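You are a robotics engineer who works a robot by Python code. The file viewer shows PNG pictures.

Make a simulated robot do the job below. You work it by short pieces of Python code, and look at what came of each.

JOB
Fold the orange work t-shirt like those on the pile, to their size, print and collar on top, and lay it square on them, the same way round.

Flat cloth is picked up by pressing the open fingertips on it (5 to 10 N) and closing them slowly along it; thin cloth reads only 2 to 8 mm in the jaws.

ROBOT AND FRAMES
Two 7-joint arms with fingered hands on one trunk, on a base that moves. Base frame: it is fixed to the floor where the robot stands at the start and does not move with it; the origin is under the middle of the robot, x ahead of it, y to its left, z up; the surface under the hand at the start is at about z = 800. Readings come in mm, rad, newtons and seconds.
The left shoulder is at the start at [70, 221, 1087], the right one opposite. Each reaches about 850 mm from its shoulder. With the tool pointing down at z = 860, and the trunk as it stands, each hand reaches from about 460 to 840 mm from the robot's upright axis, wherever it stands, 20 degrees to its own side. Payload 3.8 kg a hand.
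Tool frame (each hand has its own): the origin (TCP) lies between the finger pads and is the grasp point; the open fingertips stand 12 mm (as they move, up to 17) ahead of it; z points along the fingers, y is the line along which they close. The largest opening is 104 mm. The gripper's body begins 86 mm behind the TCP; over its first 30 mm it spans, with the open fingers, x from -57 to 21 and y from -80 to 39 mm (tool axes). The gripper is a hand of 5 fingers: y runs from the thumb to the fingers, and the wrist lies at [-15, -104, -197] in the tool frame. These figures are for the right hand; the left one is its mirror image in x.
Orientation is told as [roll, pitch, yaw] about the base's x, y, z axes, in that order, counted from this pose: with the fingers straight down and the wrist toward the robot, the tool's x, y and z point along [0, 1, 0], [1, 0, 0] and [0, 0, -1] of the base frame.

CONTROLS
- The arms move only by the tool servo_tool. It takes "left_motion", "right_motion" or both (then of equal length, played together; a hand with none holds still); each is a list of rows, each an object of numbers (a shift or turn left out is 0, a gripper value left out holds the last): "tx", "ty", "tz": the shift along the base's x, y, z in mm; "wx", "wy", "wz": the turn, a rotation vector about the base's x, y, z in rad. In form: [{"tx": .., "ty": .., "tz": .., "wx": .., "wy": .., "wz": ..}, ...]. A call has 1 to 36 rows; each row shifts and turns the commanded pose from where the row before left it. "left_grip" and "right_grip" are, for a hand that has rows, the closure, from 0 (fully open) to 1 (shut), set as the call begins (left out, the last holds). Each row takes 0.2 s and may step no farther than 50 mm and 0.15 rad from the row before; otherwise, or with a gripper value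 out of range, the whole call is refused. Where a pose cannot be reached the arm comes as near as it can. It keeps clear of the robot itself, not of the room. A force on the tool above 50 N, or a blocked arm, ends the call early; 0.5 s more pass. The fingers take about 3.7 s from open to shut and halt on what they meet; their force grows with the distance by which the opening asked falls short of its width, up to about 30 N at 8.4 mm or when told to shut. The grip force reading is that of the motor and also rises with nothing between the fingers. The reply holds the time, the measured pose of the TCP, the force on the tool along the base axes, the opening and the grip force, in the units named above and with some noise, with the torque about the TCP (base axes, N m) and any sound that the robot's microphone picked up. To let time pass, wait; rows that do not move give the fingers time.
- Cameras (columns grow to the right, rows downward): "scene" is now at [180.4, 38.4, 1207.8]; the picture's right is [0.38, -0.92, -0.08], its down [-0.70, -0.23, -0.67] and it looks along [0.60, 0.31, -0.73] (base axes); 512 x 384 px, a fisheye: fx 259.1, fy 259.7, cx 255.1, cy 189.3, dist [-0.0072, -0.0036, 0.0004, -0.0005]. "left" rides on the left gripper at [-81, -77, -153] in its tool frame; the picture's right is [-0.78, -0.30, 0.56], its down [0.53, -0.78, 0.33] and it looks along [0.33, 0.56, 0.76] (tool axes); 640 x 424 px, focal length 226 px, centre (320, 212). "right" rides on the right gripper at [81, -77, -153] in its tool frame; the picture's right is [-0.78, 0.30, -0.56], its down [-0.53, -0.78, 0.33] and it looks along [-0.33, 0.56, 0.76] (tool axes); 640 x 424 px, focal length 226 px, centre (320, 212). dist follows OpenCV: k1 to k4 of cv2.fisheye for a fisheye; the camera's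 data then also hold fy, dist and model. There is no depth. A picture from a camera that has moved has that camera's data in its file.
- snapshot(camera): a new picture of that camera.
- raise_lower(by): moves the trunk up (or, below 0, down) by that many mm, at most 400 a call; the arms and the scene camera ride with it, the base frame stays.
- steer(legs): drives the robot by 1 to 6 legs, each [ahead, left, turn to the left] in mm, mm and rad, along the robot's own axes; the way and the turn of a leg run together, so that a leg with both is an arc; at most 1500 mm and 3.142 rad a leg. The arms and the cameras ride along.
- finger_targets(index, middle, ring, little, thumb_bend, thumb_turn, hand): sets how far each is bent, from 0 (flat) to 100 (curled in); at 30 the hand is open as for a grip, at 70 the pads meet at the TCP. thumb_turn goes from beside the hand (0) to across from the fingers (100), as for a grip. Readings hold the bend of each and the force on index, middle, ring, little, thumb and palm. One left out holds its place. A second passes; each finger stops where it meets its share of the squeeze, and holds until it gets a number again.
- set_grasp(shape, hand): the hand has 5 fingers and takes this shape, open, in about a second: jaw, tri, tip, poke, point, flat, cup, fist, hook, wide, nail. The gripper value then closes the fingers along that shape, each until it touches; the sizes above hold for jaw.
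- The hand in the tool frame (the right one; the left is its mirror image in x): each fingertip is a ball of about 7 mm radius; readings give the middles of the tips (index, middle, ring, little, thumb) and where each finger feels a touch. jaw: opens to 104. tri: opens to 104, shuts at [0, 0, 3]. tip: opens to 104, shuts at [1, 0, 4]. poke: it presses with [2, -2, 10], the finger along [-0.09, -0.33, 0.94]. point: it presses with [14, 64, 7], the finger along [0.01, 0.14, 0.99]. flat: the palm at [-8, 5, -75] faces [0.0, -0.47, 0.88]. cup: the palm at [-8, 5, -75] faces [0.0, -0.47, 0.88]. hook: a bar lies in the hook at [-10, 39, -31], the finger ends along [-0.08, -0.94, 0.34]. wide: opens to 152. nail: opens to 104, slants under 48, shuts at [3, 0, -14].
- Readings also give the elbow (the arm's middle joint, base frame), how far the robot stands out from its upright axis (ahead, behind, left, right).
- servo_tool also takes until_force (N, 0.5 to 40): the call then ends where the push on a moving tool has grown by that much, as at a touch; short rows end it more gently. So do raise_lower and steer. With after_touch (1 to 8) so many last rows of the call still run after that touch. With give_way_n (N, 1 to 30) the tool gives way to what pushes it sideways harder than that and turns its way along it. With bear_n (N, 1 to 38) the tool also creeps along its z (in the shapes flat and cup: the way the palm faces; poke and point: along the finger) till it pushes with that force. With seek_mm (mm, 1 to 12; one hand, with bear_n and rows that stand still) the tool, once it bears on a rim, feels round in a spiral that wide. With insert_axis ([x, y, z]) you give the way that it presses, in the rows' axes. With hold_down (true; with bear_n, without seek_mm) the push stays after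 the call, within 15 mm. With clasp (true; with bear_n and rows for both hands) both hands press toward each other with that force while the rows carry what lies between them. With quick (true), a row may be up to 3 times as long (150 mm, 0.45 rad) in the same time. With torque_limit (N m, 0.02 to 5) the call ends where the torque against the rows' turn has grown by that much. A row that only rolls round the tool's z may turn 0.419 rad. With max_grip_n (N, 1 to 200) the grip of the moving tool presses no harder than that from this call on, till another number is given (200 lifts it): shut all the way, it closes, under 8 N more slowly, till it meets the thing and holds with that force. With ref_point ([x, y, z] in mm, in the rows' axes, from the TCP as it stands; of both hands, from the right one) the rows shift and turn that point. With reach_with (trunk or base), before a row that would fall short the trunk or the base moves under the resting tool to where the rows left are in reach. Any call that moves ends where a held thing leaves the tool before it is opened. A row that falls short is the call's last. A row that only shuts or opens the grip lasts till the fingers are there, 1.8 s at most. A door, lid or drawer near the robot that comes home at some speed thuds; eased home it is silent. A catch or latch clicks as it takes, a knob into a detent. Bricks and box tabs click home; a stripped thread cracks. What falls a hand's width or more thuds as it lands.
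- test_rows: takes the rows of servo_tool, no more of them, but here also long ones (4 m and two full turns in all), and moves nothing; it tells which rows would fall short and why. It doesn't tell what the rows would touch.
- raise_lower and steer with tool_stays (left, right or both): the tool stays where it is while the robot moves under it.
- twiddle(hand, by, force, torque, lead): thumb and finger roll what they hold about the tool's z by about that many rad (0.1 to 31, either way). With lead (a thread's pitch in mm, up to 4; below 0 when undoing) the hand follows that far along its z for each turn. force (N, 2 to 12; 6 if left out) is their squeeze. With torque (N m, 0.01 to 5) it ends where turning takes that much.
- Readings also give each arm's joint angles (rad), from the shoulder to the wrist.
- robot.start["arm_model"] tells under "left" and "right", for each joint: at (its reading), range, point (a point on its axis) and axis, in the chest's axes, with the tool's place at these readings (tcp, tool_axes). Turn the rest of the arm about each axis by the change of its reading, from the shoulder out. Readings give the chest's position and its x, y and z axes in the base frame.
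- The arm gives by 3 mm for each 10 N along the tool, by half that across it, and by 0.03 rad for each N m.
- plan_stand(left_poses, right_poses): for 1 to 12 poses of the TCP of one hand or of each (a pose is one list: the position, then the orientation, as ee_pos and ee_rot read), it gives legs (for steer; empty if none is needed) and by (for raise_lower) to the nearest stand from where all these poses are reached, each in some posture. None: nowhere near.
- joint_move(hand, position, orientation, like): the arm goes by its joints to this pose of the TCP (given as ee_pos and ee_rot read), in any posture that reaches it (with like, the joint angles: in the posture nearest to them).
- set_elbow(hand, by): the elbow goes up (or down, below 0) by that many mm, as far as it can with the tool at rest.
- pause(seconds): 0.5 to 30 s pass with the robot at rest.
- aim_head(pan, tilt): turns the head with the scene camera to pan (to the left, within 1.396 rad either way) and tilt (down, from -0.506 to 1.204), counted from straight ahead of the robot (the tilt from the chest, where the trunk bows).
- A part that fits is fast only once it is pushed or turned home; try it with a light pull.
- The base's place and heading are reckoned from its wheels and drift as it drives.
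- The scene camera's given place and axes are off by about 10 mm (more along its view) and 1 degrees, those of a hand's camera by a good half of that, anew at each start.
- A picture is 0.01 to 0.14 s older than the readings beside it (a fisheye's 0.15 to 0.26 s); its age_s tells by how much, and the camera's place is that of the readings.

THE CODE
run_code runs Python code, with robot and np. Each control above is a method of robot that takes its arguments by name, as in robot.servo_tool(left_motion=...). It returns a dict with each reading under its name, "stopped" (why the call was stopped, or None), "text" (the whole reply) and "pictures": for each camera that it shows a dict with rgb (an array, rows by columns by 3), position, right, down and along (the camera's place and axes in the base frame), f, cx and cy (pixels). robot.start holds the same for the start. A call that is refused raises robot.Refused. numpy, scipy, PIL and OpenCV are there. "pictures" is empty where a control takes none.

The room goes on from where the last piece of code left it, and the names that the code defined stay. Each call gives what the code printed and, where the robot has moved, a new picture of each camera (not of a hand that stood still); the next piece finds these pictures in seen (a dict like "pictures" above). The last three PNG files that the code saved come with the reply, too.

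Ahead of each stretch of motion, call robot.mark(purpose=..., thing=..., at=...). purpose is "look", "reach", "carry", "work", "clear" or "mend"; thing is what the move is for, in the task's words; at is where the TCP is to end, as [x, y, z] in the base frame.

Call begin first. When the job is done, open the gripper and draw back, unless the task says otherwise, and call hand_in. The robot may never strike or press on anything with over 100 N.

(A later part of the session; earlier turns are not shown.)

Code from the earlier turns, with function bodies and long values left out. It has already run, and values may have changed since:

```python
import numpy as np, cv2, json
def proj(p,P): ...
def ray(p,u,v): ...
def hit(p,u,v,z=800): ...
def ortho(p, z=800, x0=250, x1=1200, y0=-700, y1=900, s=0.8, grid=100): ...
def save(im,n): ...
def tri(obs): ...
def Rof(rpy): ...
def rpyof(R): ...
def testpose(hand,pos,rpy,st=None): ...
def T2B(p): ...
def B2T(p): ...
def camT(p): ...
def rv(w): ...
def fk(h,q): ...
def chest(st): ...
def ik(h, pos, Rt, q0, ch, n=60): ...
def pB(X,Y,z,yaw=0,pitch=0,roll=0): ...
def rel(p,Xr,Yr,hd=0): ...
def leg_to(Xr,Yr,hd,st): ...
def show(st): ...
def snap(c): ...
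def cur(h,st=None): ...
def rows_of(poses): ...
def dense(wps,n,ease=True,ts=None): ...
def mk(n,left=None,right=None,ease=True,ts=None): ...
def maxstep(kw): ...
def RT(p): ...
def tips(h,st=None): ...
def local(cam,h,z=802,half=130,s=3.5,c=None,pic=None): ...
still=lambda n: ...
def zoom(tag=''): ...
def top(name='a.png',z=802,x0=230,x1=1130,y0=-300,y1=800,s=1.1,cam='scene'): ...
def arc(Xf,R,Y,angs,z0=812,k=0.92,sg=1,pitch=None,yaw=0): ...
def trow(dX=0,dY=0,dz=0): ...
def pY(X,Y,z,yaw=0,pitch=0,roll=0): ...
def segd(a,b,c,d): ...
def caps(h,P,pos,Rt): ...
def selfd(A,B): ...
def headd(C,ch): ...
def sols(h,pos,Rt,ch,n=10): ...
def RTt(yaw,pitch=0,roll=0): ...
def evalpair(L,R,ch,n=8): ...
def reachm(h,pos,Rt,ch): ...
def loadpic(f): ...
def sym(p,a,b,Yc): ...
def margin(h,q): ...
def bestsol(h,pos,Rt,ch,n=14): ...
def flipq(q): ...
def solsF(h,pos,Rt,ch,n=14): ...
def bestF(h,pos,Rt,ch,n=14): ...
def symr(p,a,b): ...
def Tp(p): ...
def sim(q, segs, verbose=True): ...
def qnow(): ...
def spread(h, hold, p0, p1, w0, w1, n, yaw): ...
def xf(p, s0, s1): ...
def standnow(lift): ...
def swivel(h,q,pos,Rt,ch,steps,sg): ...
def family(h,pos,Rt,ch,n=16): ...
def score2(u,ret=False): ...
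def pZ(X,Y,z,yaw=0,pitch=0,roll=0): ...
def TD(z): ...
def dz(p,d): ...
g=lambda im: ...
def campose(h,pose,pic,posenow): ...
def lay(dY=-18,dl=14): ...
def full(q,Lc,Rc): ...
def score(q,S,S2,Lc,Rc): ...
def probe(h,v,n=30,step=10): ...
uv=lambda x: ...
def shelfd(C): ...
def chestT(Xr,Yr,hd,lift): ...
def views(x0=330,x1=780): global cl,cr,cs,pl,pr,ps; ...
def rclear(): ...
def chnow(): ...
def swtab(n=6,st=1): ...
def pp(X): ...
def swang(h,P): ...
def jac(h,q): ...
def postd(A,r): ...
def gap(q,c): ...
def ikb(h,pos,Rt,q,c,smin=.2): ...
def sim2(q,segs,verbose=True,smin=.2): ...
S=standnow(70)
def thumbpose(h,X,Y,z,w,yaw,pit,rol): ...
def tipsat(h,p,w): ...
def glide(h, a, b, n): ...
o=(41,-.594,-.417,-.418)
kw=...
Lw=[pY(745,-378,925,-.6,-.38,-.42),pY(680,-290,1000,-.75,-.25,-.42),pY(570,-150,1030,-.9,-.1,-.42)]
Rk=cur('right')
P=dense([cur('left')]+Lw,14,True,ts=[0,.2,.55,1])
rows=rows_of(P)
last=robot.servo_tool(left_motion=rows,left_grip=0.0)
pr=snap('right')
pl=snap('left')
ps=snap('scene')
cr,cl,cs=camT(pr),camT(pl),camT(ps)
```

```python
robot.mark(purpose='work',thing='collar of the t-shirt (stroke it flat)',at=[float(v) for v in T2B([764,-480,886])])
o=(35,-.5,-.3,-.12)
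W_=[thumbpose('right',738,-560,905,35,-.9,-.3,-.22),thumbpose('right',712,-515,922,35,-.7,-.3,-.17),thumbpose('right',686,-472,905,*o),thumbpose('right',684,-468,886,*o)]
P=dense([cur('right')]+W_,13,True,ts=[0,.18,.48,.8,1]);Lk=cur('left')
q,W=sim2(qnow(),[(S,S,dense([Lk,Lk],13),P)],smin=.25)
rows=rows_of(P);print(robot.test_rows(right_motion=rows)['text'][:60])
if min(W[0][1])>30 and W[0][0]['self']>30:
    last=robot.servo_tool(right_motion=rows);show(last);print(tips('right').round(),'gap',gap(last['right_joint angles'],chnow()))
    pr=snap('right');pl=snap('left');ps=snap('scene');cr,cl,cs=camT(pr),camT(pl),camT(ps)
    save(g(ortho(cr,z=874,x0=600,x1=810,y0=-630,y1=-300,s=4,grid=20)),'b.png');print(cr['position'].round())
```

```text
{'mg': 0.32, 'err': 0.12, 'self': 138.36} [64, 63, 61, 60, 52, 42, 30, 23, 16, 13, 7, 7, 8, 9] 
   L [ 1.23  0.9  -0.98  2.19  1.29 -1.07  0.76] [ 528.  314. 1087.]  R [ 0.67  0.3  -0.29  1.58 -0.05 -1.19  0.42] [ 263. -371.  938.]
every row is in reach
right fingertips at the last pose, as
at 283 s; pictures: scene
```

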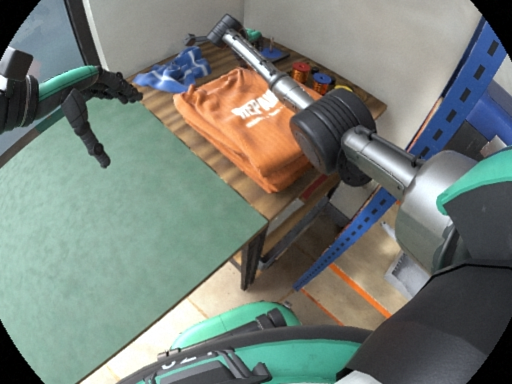

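```python
Lk=cur('left')
for o in [(-.9,-.22,-.25),(-.95,-.2,-.35),(-.75,-.15,-.35),(-.6,-.12,-.4),(-.9,-.12,-.25),(-1.1,-.2,-.25)]:
    W_=[thumbpose('right',738,-560,905,35,-.92,-.3,-.22),thumbpose('right',712,-515,922,35,*((np.array(o)+[-.92,-.3,-.22])/2)),thumbpose('right',686,-472,905,35,*o),thumbpose('right',684,-468,886,35,*o),thumbpose('right',742,-468,880,35,*o),thumbpose('right',715,-420,915,35,*o),thumbpose('right',670,-388,885,35,*o),thumbpose('right',738,-378,880,35,*o)]
    q,W=sim2(qnow(),[(S,S,dense([Lk,Lk],8),dense([cur('right')]+W_,8,False))],False,smin=.25)
    print(o,[(round(float(w['mg']),2),round(w['err']),round(w['self']),G) for w,G in W],(tipsat('right',W_[3],35)[:,2]-886).round())
```

```text
(-0.9, -0.22, -0.25) [(0.32, 0, 48, [64, 63, 58, 56, 55, 91, 91, 78, 115])] [ 9. 12. 20. 38.  0.]
(-0.95, -0.2, -0.35) [(0.27, 0, 44, [64, 63, 66, 72, 71, 106, 103, 92, 127])] [ 7. 12. 22. 40.  0.]
(-0.75, -0.15, -0.35) [(0.32, 0, 52, [64, 63, 59, 57, 55, 92, 91, 77, 115])] [ 5. 10. 19. 38.  0.]
(-0.6, -0.12, -0.4) [(0.32, 0, 54, [64, 63, 56, 49, 47, 86, 84, 69, 109])] [ 3.  9. 19. 38.  0.]
(-0.9, -0.12, -0.25) [(0.32, 0, 63, [64, 63, 62, 64, 63, 96, 96, 84, 118])] [ 4.  7. 15. 33.  0.]
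(-1.1, -0.2, -0.25) [(0.24, 0, 47, [64, 63, 68, 76, 75, 108, 106, 96, 128])] [ 8. 11. 19. 37.  0.]
at 283 s; pictures: none, as the robot has not moved
```

```python
o=(35,-.82,-.2,-.31)
W_=[thumbpose('right',738,-560,905,35,-.92,-.3,-.22),thumbpose('right',712,-515,922,35,-.87,-.25,-.27),thumbpose('right',686,-468,906,*o),thumbpose('right',684,-464,887,*o)]
P=dense([cur('right')]+W_,13,True,ts=[0,.18,.48,.8,1])
q,W=sim2(qnow(),[(S,S,dense([Lk,Lk],13),P)],smin=.25)
rows=rows_of(P);print(robot.test_rows(right_motion=rows)['text'][:60])
if min(W[0][1])>30 and W[0][0]['self']>30:
    last=robot.servo_tool(right_motion=rows);show(last);print(tips('right').round(),'gap',gap(last['right_joint angles'],chnow()))
    pr=snap('right');pl=snap('left');ps=snap('scene');cr,cl,cs=camT(pr),camT(pl),camT(ps)
    save(g(ortho(cr,z=874,x0=600,x1=810,y0=-630,y1=-300,s=4,grid=20)),'b.png');print(cr['position'].round())
```

```text
{'mg': 0.32, 'err': 0.4, 'self': 124.34} [64, 63, 63, 63, 62, 60, 59, 58, 57, 56, 56, 56, 55, 55] 
   L [ 1.23  0.9  -0.98  2.19  1.29 -1.07  0.76] [ 528.  314. 1087.]  R [ 0.88  0.15 -0.41  1.3  -0.39 -1.51  0.64] [ 323. -343.  969.]
every row is in reach
right fingertips at the last pose, as 
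t 290.3 stopped None
left T [ 571.1 -149.2 1028.2] rpyT [-0.416 -0.103 -0.905] F [-0.8, -0.3, 0.0] w 97.2 gf 0.1 ff [0.1, 0.1, 0.0, 0.1, 0.0, 0.1] q [1.216, 0.904, -0.983, 2.192, 1.293, -1.068, 0.761] elb [ 526.  314. 1089.]
right T [ 700.7 -480.7  895.8] rpyT [-0.309 -0.206 -0.822] F [-1.1, 0.9, 0.0] w 35.4 gf 0.1 ff [0.0, 0.0, 0.0, 0.0, 0.0, 0.0] q [0.906, 0.227, -0.529, 1.299, -0.286, -1.532, 0.721] elb [ 319. -363.  981.]
base [162.8 -15.5   0. ] -0.346 chest [ 167.  -18. 1171.] [ 0.984 -0.132 -0.121] [-243.0, 214.0] [720.0, 340.0, 510.0, 340.0]
[[ 721. -496.  896.]
 [ 708. -507.  900.]
 [ 696. -515.  909.]
 [ 688. -522.  926.]
 [ 682. -464.  887.]] gap 34.37595610776316
[ 723. -323.  998.]
at 291 s; pictures: scene, right, b.png
```

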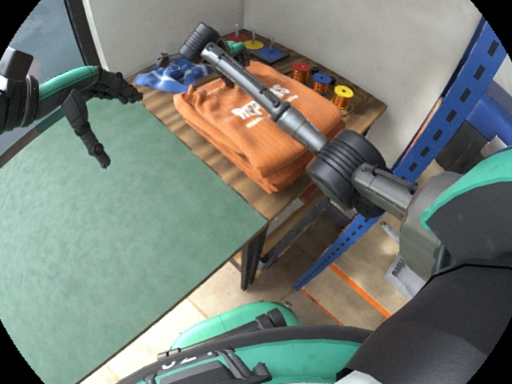

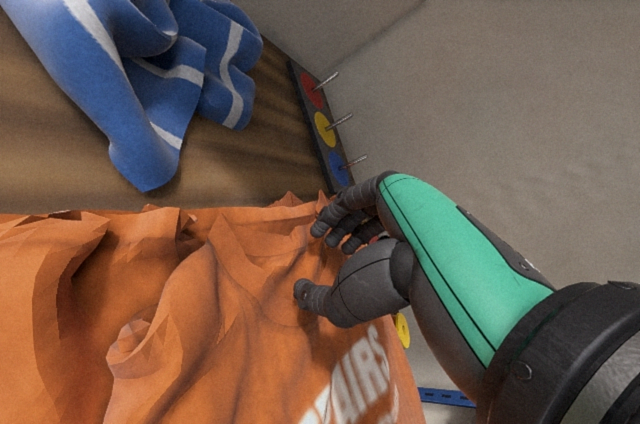

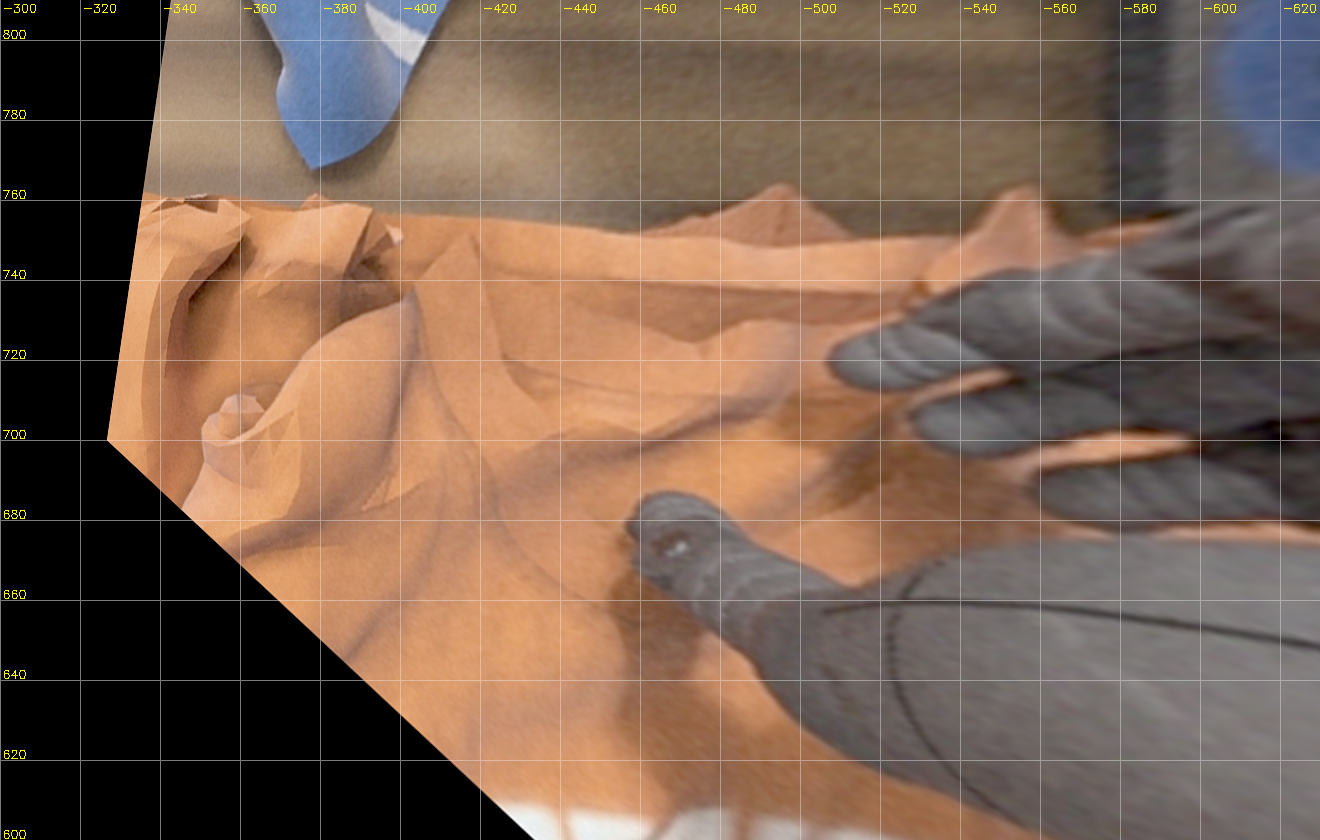

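```python
print('swivel',swang('right',fk('right',last['right_joint angles'])[2]))
W_=[thumbpose('right',692,-466,883,*o),thumbpose('right',712,-467,879,*o),thumbpose('right',736,-468,879,*o),thumbpose('right',738,-462,900,*o),thumbpose('right',712,-415,918,*o),thumbpose('right',684,-376,908,*o)]
P=dense([cur('right')]+W_,20,True,ts=[0,.12,.3,.5,.62,.82,1])
q,W=sim2(qnow(),[(S,S,dense([Lk,Lk],20),P)],smin=.4)
rows=rows_of(P);print(robot.test_rows(right_motion=rows)['text'][:60])
if min(W[0][1])>20 and W[0][0]['self']>25:
    last=robot.servo_tool(right_motion=rows);show(last);print(tips('right').round(),'gap',gap(last['right_joint angles'],chnow()));rclear()
    pr=snap('right');pl=snap('left');ps=snap('scene');cr,cl,cs=camT(pr),camT(pl),camT(ps)
    save(g(ortho(cr,z=878,x0=600,x1=810,y0=-630,y1=-300,s=4,grid=20)),'b.png');print(cr['position'].round())
```

```text
swivel 0.5452403861453962
{'mg': 0.29, 'err': 0.35, 'self': 40.8} [35, 36, 38, 40, 43, 47, 53, 58, 65, 71, 74, 75, 77, 76, 75, 74, 73, 72, 71, 71, 70] 
   L [ 1.23  0.9  -0.98  2.19  1.29 -1.07  0.76] [ 528.  314. 1087.]  R [ 0.92  0.11 -0.61  1.39 -0.36 -1.71  0.76] [ 336. -330.  975.]
every row is in reach
right fingertips at the last pose, as 
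t 297.5 stopped None
left T [ 570.9 -149.1 1028.3] rpyT [-0.416 -0.103 -0.905] F [-0.8, -0.3, 0.1] w 97.2 gf 0.0 ff [0.0, 0.0, 0.1, 0.0, 0.0, 0.0] q [1.215, 0.904, -0.983, 2.192, 1.293, -1.068, 0.761] elb [ 526.  314. 1089.]
right T [ 701.  -392.8  915.5] rpyT [-0.307 -0.198 -0.822] F [-0.8, 0.8, -0.1] w 35.1 gf 0.0 ff [0.1, 0.0, 0.1, 0.1, 0.0, 0.0] q [0.915, 0.108, -0.614, 1.374, -0.349, -1.709, 0.771] elb [ 335. -330.  979.]
base [162.8 -15.5   0. ] -0.346 chest [ 167.  -18. 1171.] [ 0.984 -0.132 -0.12 ] [-243.0, 214.0] [690.0, 340.0, 510.0, 340.0]
[[ 722. -408.  915.]
 [ 709. -419.  920.]
 [ 697. -427.  928.]
 [ 689. -434.  945.]
 [ 683. -376.  907.]] gap 69.16448130001802
shelf 59 self 40
[ 725. -236. 1019.]
at 298 s; pictures: scene, right, b.png
```

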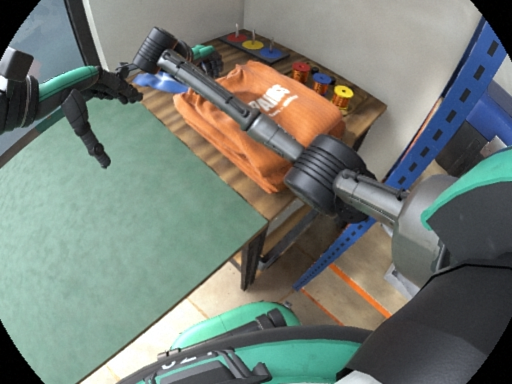

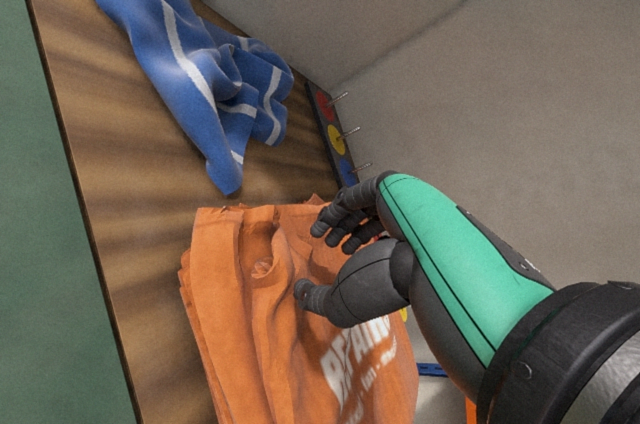

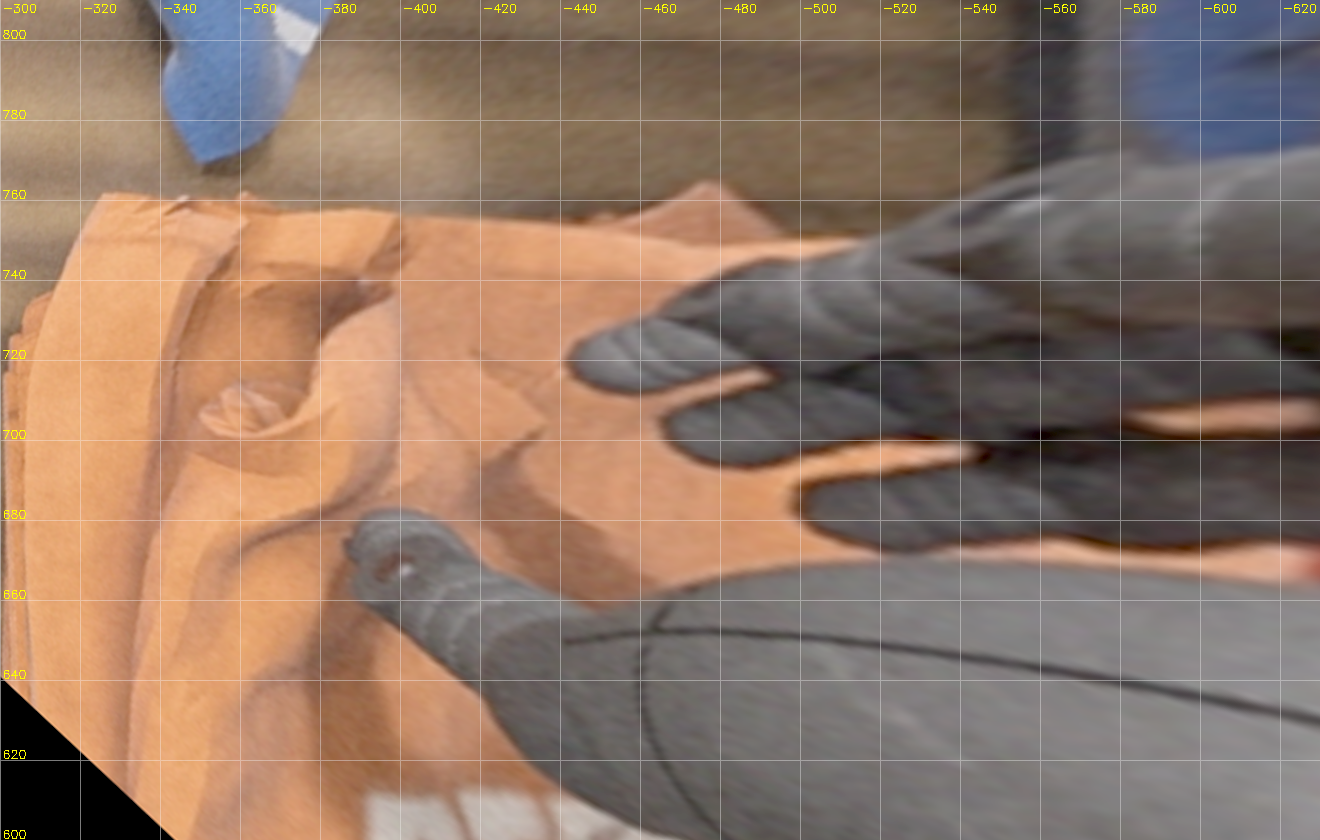

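```python
print(tips('left').round())
c=chnow();x,R,P,A=fk('right',last['right_joint angles']);P=(c[1]@P.T).T+c[0];print(P[3:].round(),[round(segd(P[3],P[5],t,t)) for t in tips('left')])
robot.mark(purpose='work',thing='left shoulder of the t-shirt (stroke it flat)',at=[float(v) for v in T2B([750,-368,886])])
Lh=pY(540,-40,1030,-.8,-.1,-.42)
W_=[thumbpose('right',676,-364,898,*o),thumbpose('right',675,-360,884,*o)]
Pl_=dense([cur('left'),Lh],7);Pr_=dense([cur('right')]+W_,7)
q,W=sim2(qnow(),[(S,S,Pl_,Pr_),(S,S,dense([Lh,Lh],3),dense([W_[-1],thumbpose('right',735,-352,877,*o)],3))],smin=.4)
kw=dict(left_motion=rows_of(Pl_),right_motion=rows_of(Pr_));print(maxstep(kw),robot.test_rows(**kw)['text'][:60])
```

```text
[[ 600. -198. 1034.]
 [ 615. -190. 1026.]
 [ 627. -180. 1022.]
 [ 643. -165. 1034.]
 [ 535. -103. 1022.]]
[[ 335. -330.  979.]
 [ 442. -315.  997.]
 [ 639. -258. 1085.]
 [ 657. -297. 1050.]] [80, 89, 101, 107, 179]
{'mg': 0.04, 'err': 8.52, 'self': 40.95} [69, 69, 68, 68, 68, 68, 68, 68] 
   L [ 1.04  1.41 -0.78  2.48  1.51 -0.9   0.72] [ 439.  423. 1140.]  R [ 0.86  0.11 -0.64  1.42 -0.37 -1.71  0.81] [ 326. -325.  963.]
{'mg': 0.04, 'err': 8.52, 'self': 136.88} [68, 81, 97, 108] 
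   L [ 0.85  1.37 -0.58  2.48  1.49 -0.95  0.72] [ 440.  420. 1125.]  R [ 1.04 -0.03 -0.65  1.02 -0.38 -1.56  0.87] [ 370. -296. 1004.]
{'left_motion': (np.float64(19.8), np.float64(0.018)), 'right_motion': (np.float64(5.5), np.float64(0.001))} every row is in reach
left fingertips at the last pose, as n
at 299 s; pictures: scene
```

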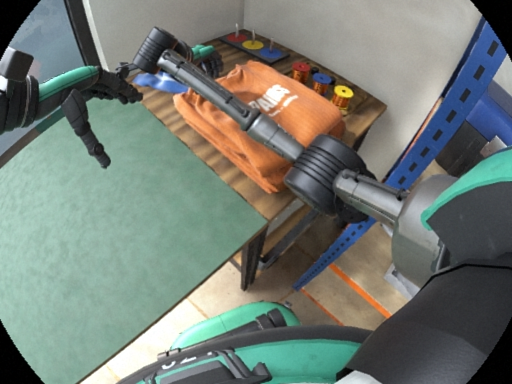

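```python
Lh=pY(650,20,1020,-.65,-.1,-.3)
Pl_=dense([cur('left'),Lh],9);Pr_=dense([cur('right')]+W_,9)
q,W=sim2(qnow(),[(S,S,Pl_,Pr_)],smin=.4)
kw=dict(left_motion=rows_of(Pl_),right_motion=rows_of(Pr_));print(maxstep(kw),robot.test_rows(**kw)['text'][:60])
if W[0][0]['mg']>.08 and W[0][0]['self']>30:
    last=robot.servo_tool(**kw);show(last)
    last=robot.servo_tool(right_motion=[trow(0,0,-2),trow(0,0,-1)]+[trow(5.6,.9,-.2) for _ in range(10)],bear_n=2.5);show(last);print(tips('right').round(),'gap',gap(last['right_joint angles'],chnow()))
    pr=snap('right');pl=snap('left');ps=snap('scene');cr,cl,cs=camT(pr),camT(pl),camT(ps)
    save(g(ortho(cr,z=874,x0=600,x1=810,y0=-630,y1=-280,s=3.6,grid=20)),'b.png');print(cr['position'].round())
```

```text
{'mg': 0.24, 'err': 0.38, 'self': 40.95} [69, 69, 68, 68, 68, 68, 68, 68, 68, 68] 
   L [ 1.1   1.48 -0.85  2.27  1.48 -0.9   0.59] [ 427.  431. 1152.]  R [ 0.86  0.11 -0.64  1.42 -0.37 -1.71  0.81] [ 326. -325.  963.]
{'left_motion': (np.float64(25.4), np.float64(0.039)), 'right_motion': (np.float64(4.4), np.float64(0.001))} every row is in reach
left fingertips at the last pose, as n
t 303.0 stopped None
left T [ 649.9   20.5 1020.2] rpyT [-0.308 -0.105 -0.648] F [-0.6, -0.3, 0.1] w 97.2 gf 0.0 ff [0.0, 0.0, 0.0, 0.0, 0.0, 0.1] q [1.051, 1.489, -0.829, 2.262, 1.492, -0.883, 0.578] elb [ 424.  432. 1155.]
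right T [ 692.3 -376.9  891.1] rpyT [-0.309 -0.195 -0.819] F [-1.1, 1.0, 0.6] w 35.1 gf 0.1 ff [0.1, 0.0, 0.0, 0.1, 0.1, 0.0] q [0.855, 0.103, -0.639, 1.4, -0.375, -1.705, 0.81] elb [ 324. -324.  966.]
base [162.8 -15.5   0. ] -0.346 chest [ 167.  -18. 1171.] [ 0.984 -0.132 -0.12 ] [-243.0, 214.0] [670.0, 340.0, 580.0, 340.0]
t 306.1 stopped None
left T [ 649.3   20.7 1020.6] rpyT [-0.308 -0.105 -0.648] F [-0.5, 0.0, -0.2] w 97.2 gf 0.0 ff [0.1, 0.1, 0.0, 0.1, 0.1, 0.1] q [1.051, 1.489, -0.829, 2.262, 1.491, -0.885, 0.579] elb [ 424.  432. 1155.]
right T [ 747.  -369.7  883.3] rpyT [-0.313 -0.193 -0.813] F [-3.8, -0.4, 4.4] w 24.3 gf 0.8 ff [0.0, 0.0, 0.0, 0.0, 0.1, 0.0] q [1.014, -0.031, -0.641, 1.035, -0.382, -1.557, 0.862] elb [ 365. -297. 1002.]
base [162.8 -15.5   0. ] -0.346 chest [ 166.  -18. 1171.] [ 0.984 -0.132 -0.12 ] [-243.0, 214.0] [720.0, 340.0, 580.0, 340.0]
[[ 763. -381.  881.]
 [ 751. -392.  886.]
 [ 736. -397.  895.]
 [ 727. -404.  910.]
 [ 730. -360.  878.]] gap 106.02340584281549
[ 769. -212.  987.]
at 307 s; pictures: scene, right, left, b.png
```

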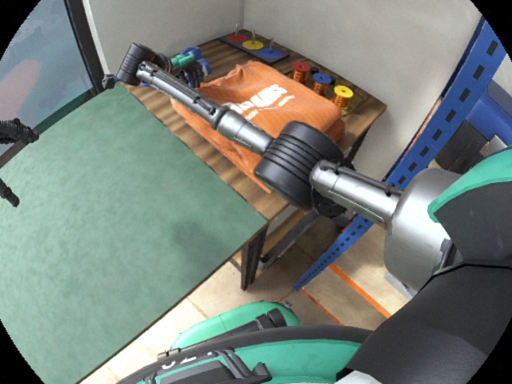

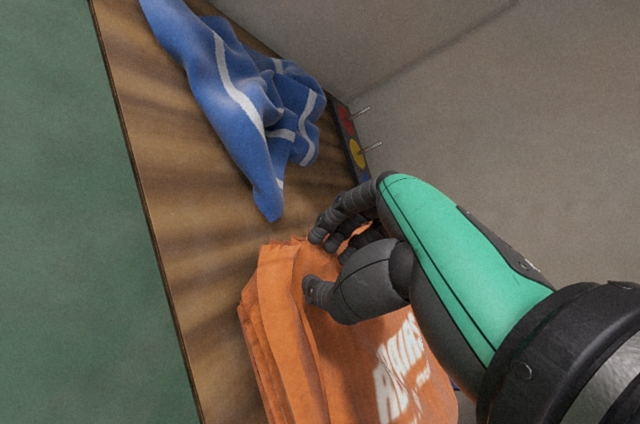

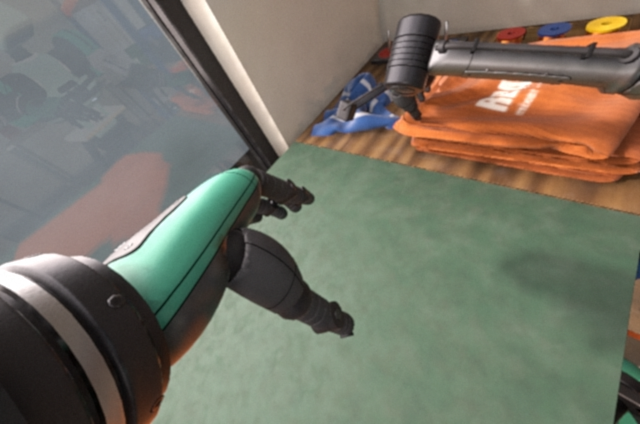

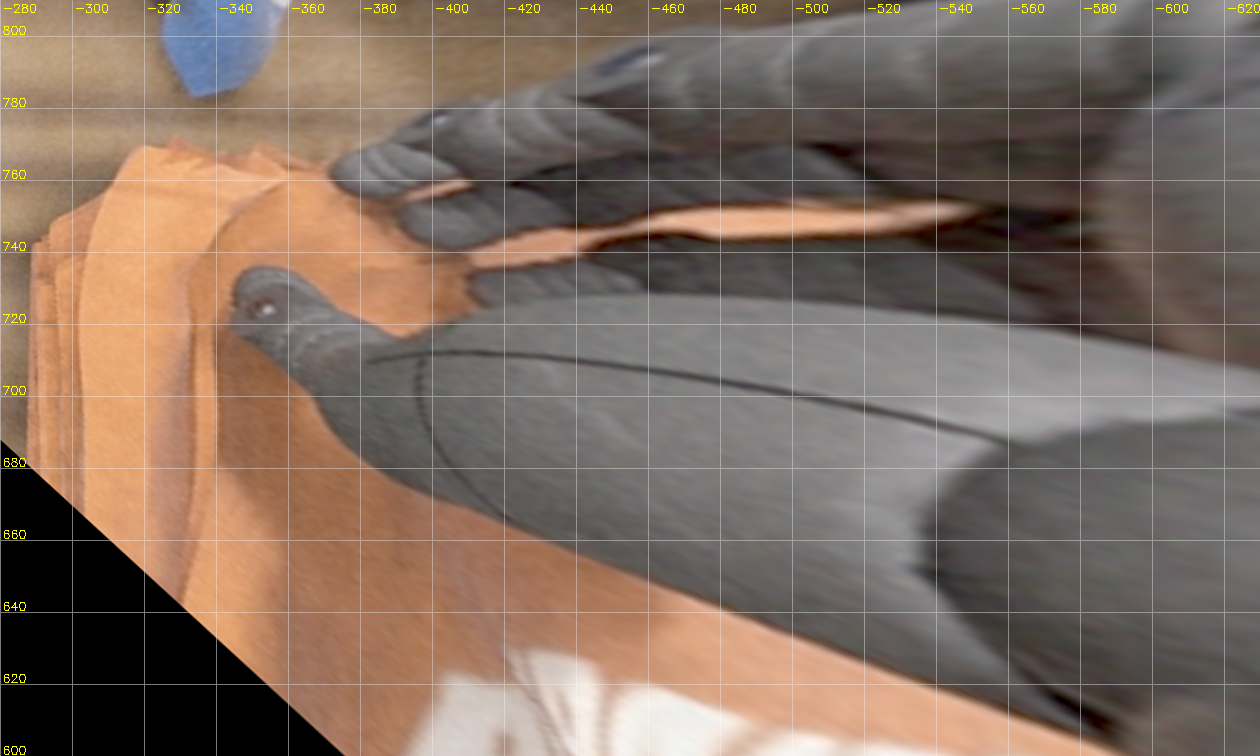

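```python
robot.mark(purpose='clear',thing='right hand off the t-shirt',at=[float(v) for v in T2B([700,-250,1040])])
last=robot.servo_tool(**mk(5,right=[dz(cur('right'),45)]));show(last)
pr=snap('right');cr=camT(pr);save(g(cv2.resize(pr['rgb'][170:424,170:470],None,fx=4,fy=4,interpolation=cv2.INTER_CUBIC)),'b.png')
Lk=cur('left')
for Rh in [pY(700,-250,1040,-.45,-.35,-.2),pY(700,-220,1060,-.2,-.45,-.1),pY(680,-300,1080,-.5,-.5,-.2)]:
    q,W=sim2(qnow(),[(S,S,dense([Lk,Lk],6),dense([cur('right'),Rh],6))],smin=.4)
```

```text
t 308.1 stopped None
left T [ 650.    20.5 1020.4] rpyT [-0.308 -0.105 -0.648] F [-0.9, 0.0, 0.1] w 97.2 gf 0.2 ff [0.1, 0.0, 0.0, 0.1, 0.0, 0.0] q [1.051, 1.487, -0.829, 2.262, 1.491, -0.885, 0.579] elb [ 424.  432. 1155.]
right T [ 748.1 -369.6  926.5] rpyT [-0.309 -0.195 -0.815] F [-1.3, 0.8, 0.0] w 36.6 gf 0.1 ff [0.0, 0.0, 0.1, 0.1, 0.0, 0.1] q [1.084, -0.002, -0.675, 1.089, -0.307, -1.641, 0.834] elb [ 373. -307. 1019.]
base [162.8 -15.5   0. ] -0.346 chest [ 166.  -18. 1171.] [ 0.984 -0.132 -0.12 ] [-243.0, 213.0] [720.0, 340.0, 580.0, 340.0]
{'mg': 0.22, 'err': 0.08, 'self': 93.06} [99, 95, 90, 87, 86, 86, 87] 
   L [ 1.06  1.48 -0.82  2.27  1.49 -0.89  0.58] [ 425.  432. 1153.]  R [ 0.99  0.05 -0.73  1.77 -0.24 -1.79  0.64] [ 353. -315.  989.]
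{'mg': 0.25, 'err': 0.08, 'self': 98.56} [99, 91, 82, 74, 69, 66, 65] 
   L [ 1.06  1.48 -0.82  2.27  1.49 -0.89  0.58] [ 425.  432. 1153.]  R [ 0.91  0.13 -0.68  1.94 -0.07 -1.58  0.55] [ 332. -331.  972.]
{'mg': 0.23, 'err': 0.08, 'self': 138.97} [99, 91, 80, 69, 60, 54, 51] 
   L [ 1.06  1.48 -0.82  2.27  1.49 -0.89  0.58] [ 425.  432. 1153.]  R [ 0.98  0.19 -0.7   1.93 -0.28 -1.78  0.63] [ 337. -351.  989.]
at 308 s; pictures: scene, right, b.png
```

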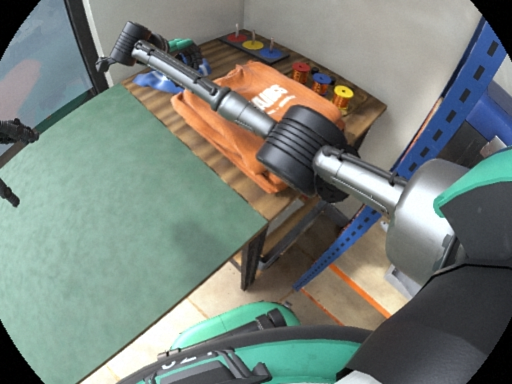

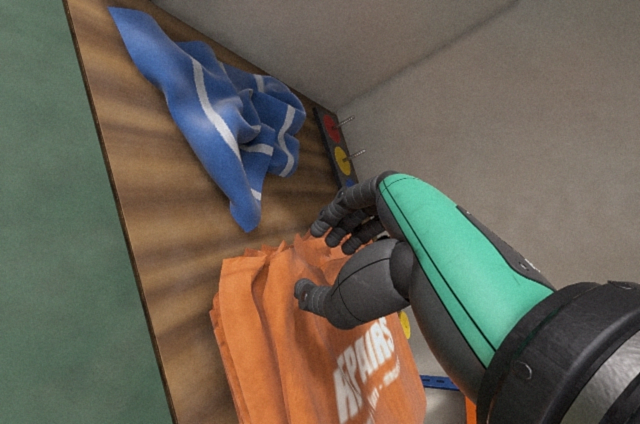

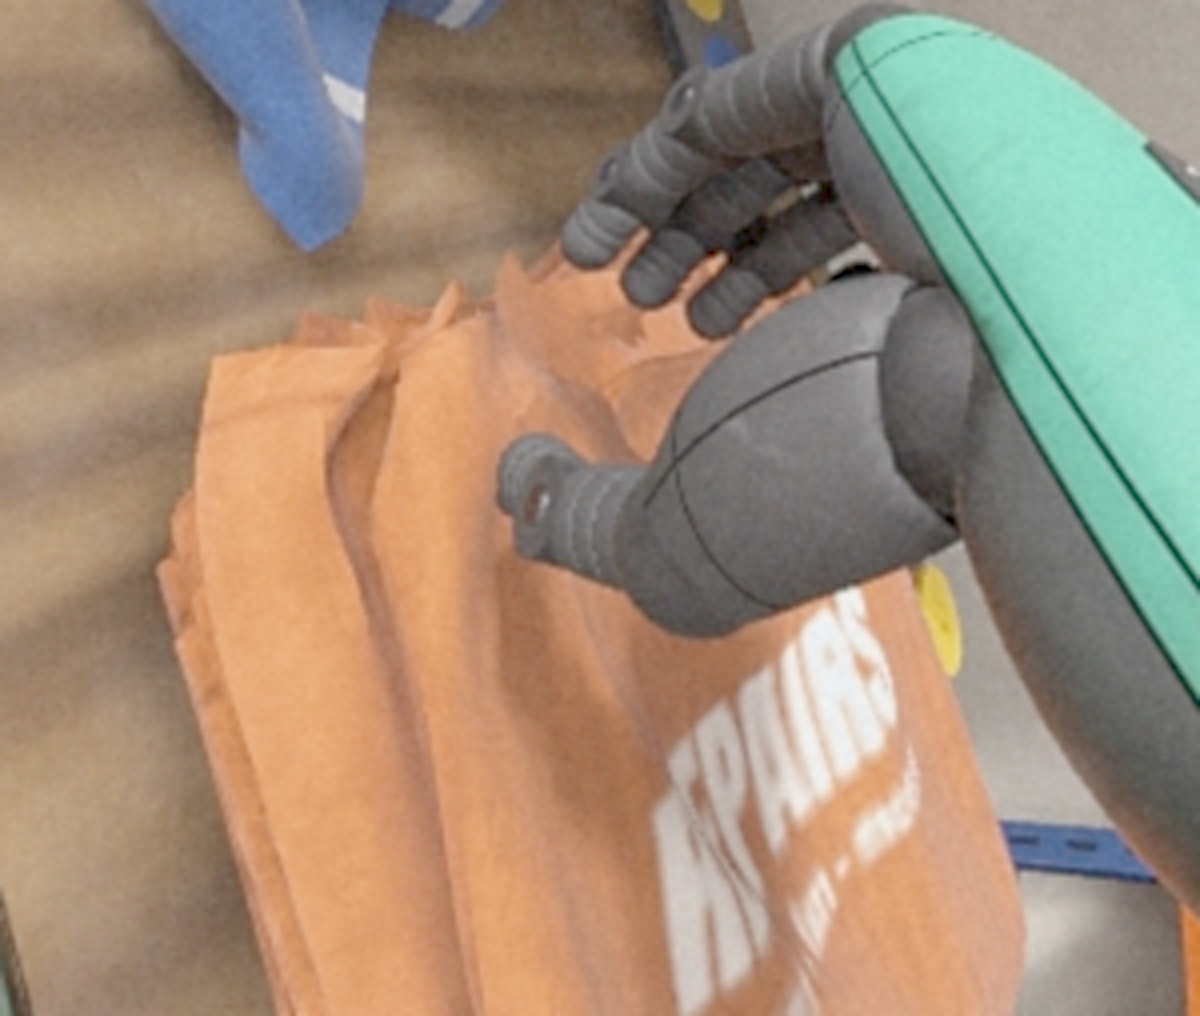

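```python
Rh=pY(720,-190,1050,-.2,-.45,-.1)
q,W=sim2(qnow(),[(S,S,dense([Lk,Lk],6),dense([cur('right'),Rh],6))],smin=.5)
kw=mk(12,right=[Rh]);print(maxstep(kw),robot.test_rows(**kw)['text'][:60])
if min(W[0][1])>45 and W[0][0]['self']>50:
    last=robot.servo_tool(**kw,right_grip=0.0);show(last);print('gap',gap(last['right_joint angles'],chnow()))
    pr=snap('right');pl=snap('left');ps=snap('scene');cr,cl,cs=camT(pr),camT(pl),camT(ps)
    save(np.hstack([g(ortho(c_,z=868,x0=370,x1=810,y0=-670,y1=-290,s=2.4,grid=25)) for c_ in (cl,cs)]),'a.png')
    save(cv2.resize(ps['rgb'][40:220,150:380],None,fx=5,fy=5,interpolation=cv2.INTER_CUBIC),'c.png')
```

```text
{'mg': 0.25, 'err': 0.08, 'self': 78.0} [99, 94, 89, 85, 84, 85, 86] 
   L [ 1.06  1.48 -0.82  2.27  1.49 -0.89  0.58] [ 425.  432. 1153.]  R [ 0.94  0.05 -0.74  1.84 -0.12 -1.55  0.59] [ 345. -312.  977.]
{'right_motion': (np.float64(22.3), np.float64(0.076))} every row is in reach
right fingertips at the last pose, as 
t 313.5 stopped None
left T [ 650.1   20.4 1020.5] rpyT [-0.308 -0.105 -0.648] F [-1.0, -0.1, -0.2] w 97.2 gf 0.2 ff [0.1, 0.0, 0.0, 0.1, 0.1, 0.0] q [1.052, 1.489, -0.827, 2.264, 1.494, -0.887, 0.579] elb [ 424.  432. 1154.]
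right T [ 719.6 -190.3 1050.6] rpyT [-0.101 -0.456 -0.208] F [0.1, 0.4, -0.1] w 99.0 gf 0.1 ff [0.0, 0.1, 0.0, 0.0, 0.0, 0.0] q [1.059, 0.173, -0.878, 1.833, 0.009, -1.559, 0.766] elb [ 351. -350. 1008.]
base [162.8 -15.5   0. ] -0.346 chest [ 167.  -18. 1170.] [ 0.984 -0.132 -0.121] [-243.0, 213.0] [650.0, 340.0, 580.0, 340.0]
gap 56.46138554245019
at 314 s; pictures: scene, right, a.png, c.png
```

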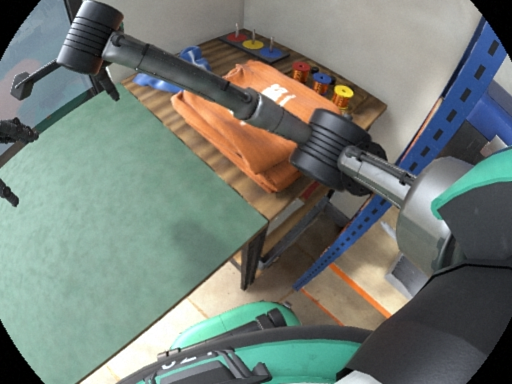

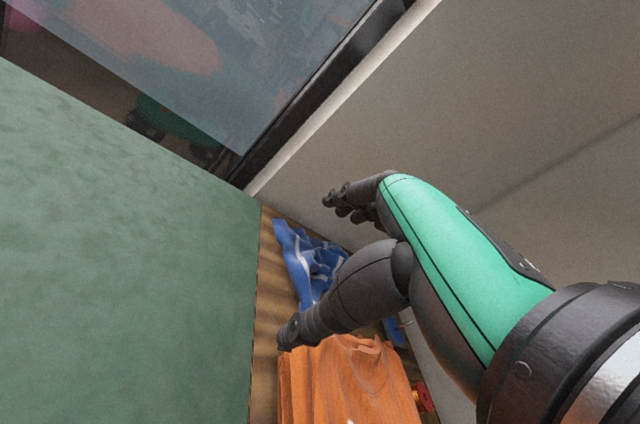

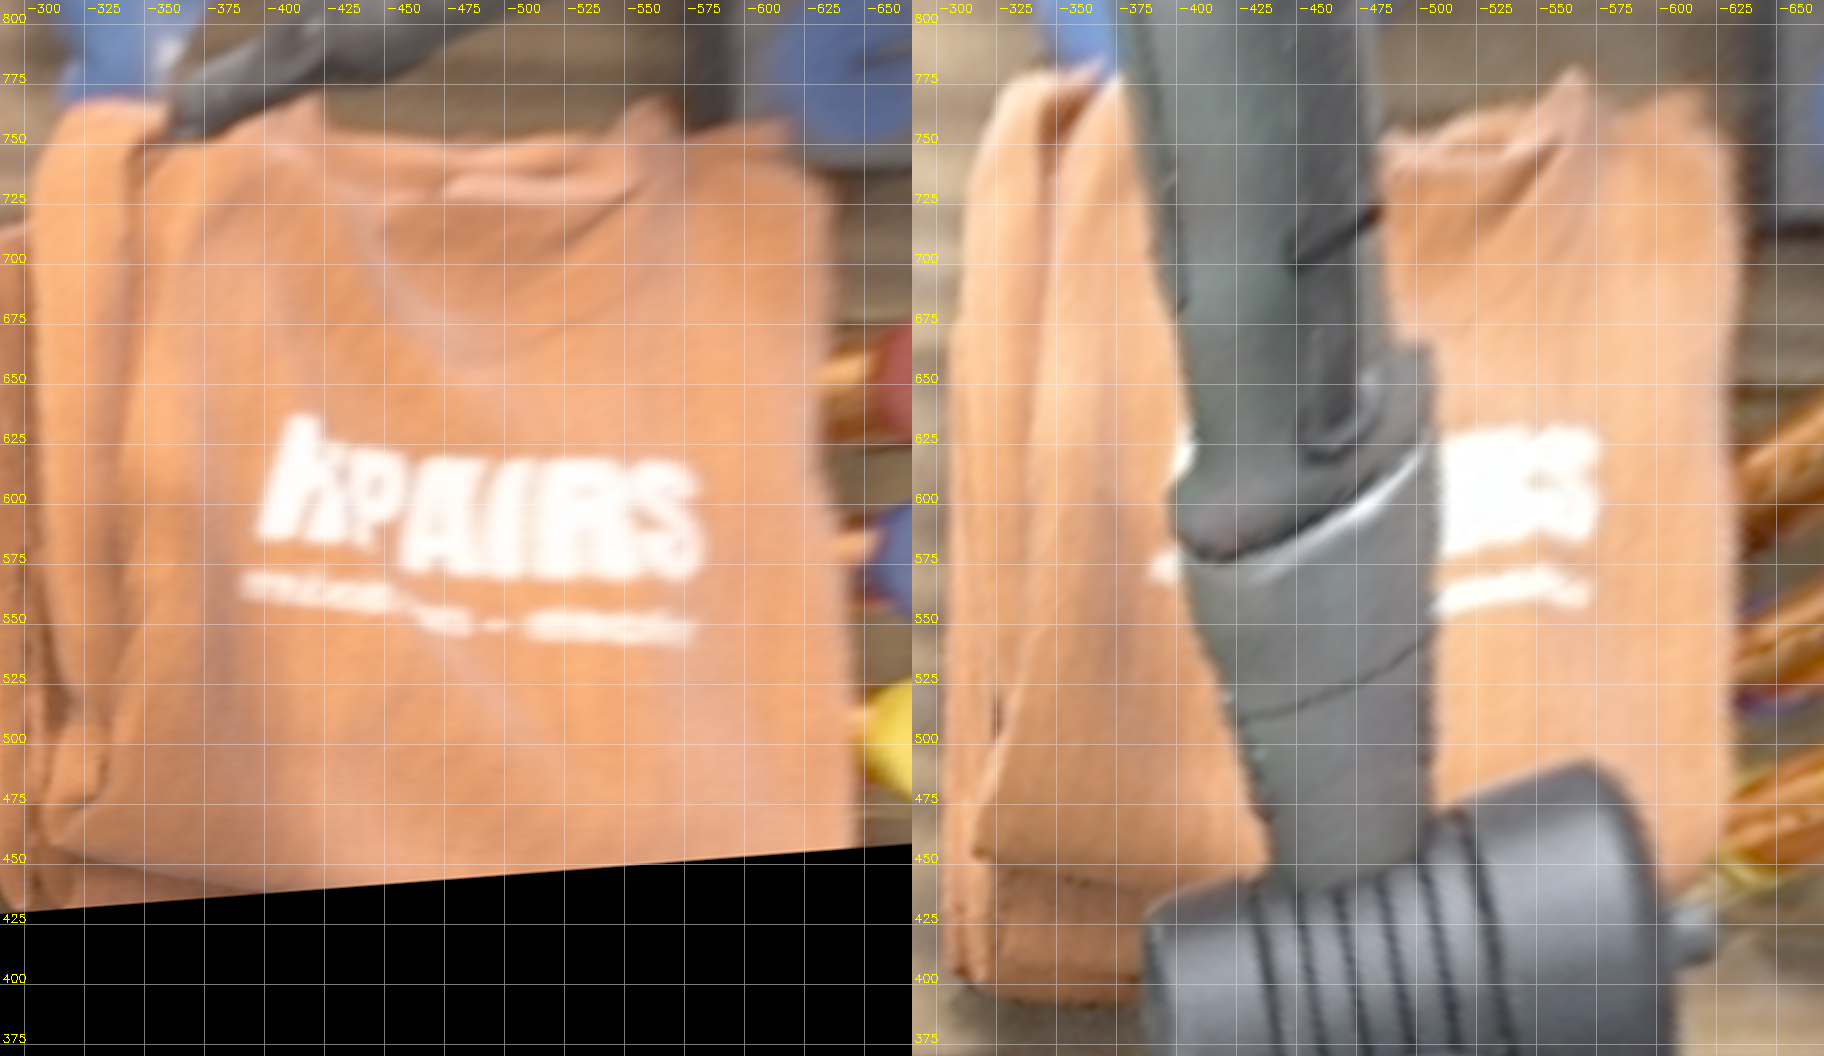

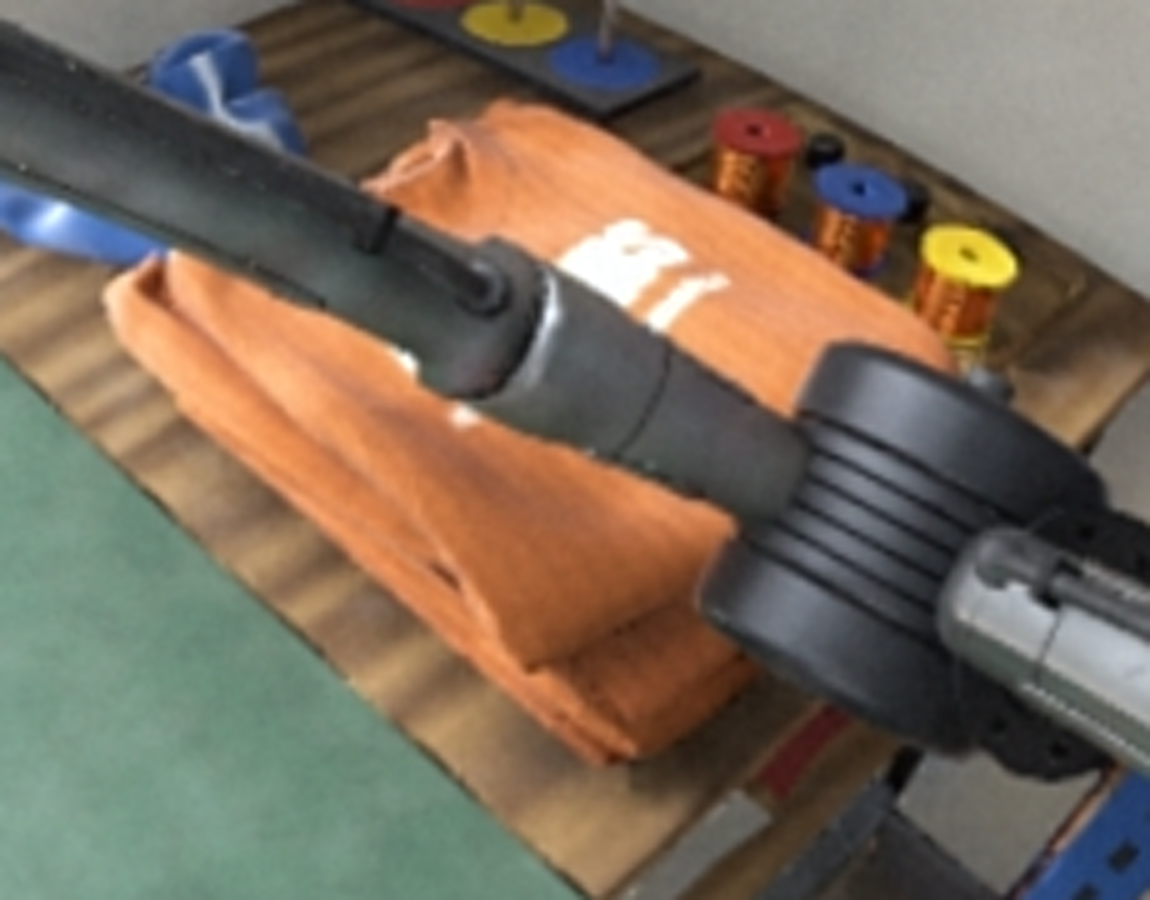

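```python
save(g(cv2.resize(pl['rgb'][30:200,370:640],None,fx=5,fy=5,interpolation=cv2.INTER_CUBIC)),'b.png')
save(g(cv2.resize(pr['rgb'][310:424,260:440],None,fx=7,fy=7,interpolation=cv2.INTER_CUBIC)),'a.png')
P3=lambda c_,X,Y,z=868:proj(c_,np.array([X,Y,z],float))
print('fold corner L',tri([(cl,*P3(cl,458,-310)),(cs,*P3(cs,453,-316))]))
print('hem corner',tri([(cl,*P3(cl,767,-321)),(cs,*P3(cs,778,-335))]))
print('neck tip R',tri([(cl,*P3(cl,770,-563)),(cs,*P3(cs,782,-568))]))
print('S top',tri([(cl,*P3(cl,618,-570)),(cs,*P3(cs,632,-565))]))
print('pile near-left bottom',[hit(cs,150+605/5,40+763/5,z).round() for z in (800,810)],'top',[hit(cs,150+552/5,40+668/5,z).round() for z in (846,852,858)])
print(cl['position'].round(),cr['position'].round())
```

```text
fold corner L (array([ 455.9, -319.5,  860.5]), [array([-0.1, -0.5]), array([-0. ,  0.4])])
hem corner (array([ 774.2, -332. ,  864.9]), [array([-0.6, -2.5]), array([0., 2.])])
neck tip R (array([ 768.4, -555.7,  874.9]), [array([-0.3, -1.4]), array([0., 1.])])
S top (array([ 616.3, -545.2,  882.6]), [array([-0.2, -1.1]), array([0. , 0.8])])
pile near-left bottom [array([ 428., -342.,  800.]), array([ 425., -337.,  810.])] top [array([ 458., -336.,  846.]), array([ 455., -332.,  852.]), array([ 453., -329.,  858.])]
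[ 556.   52. 1182.] [ 610.  -68. 1146.]
at 314 s; pictures: b.png, a.png
```

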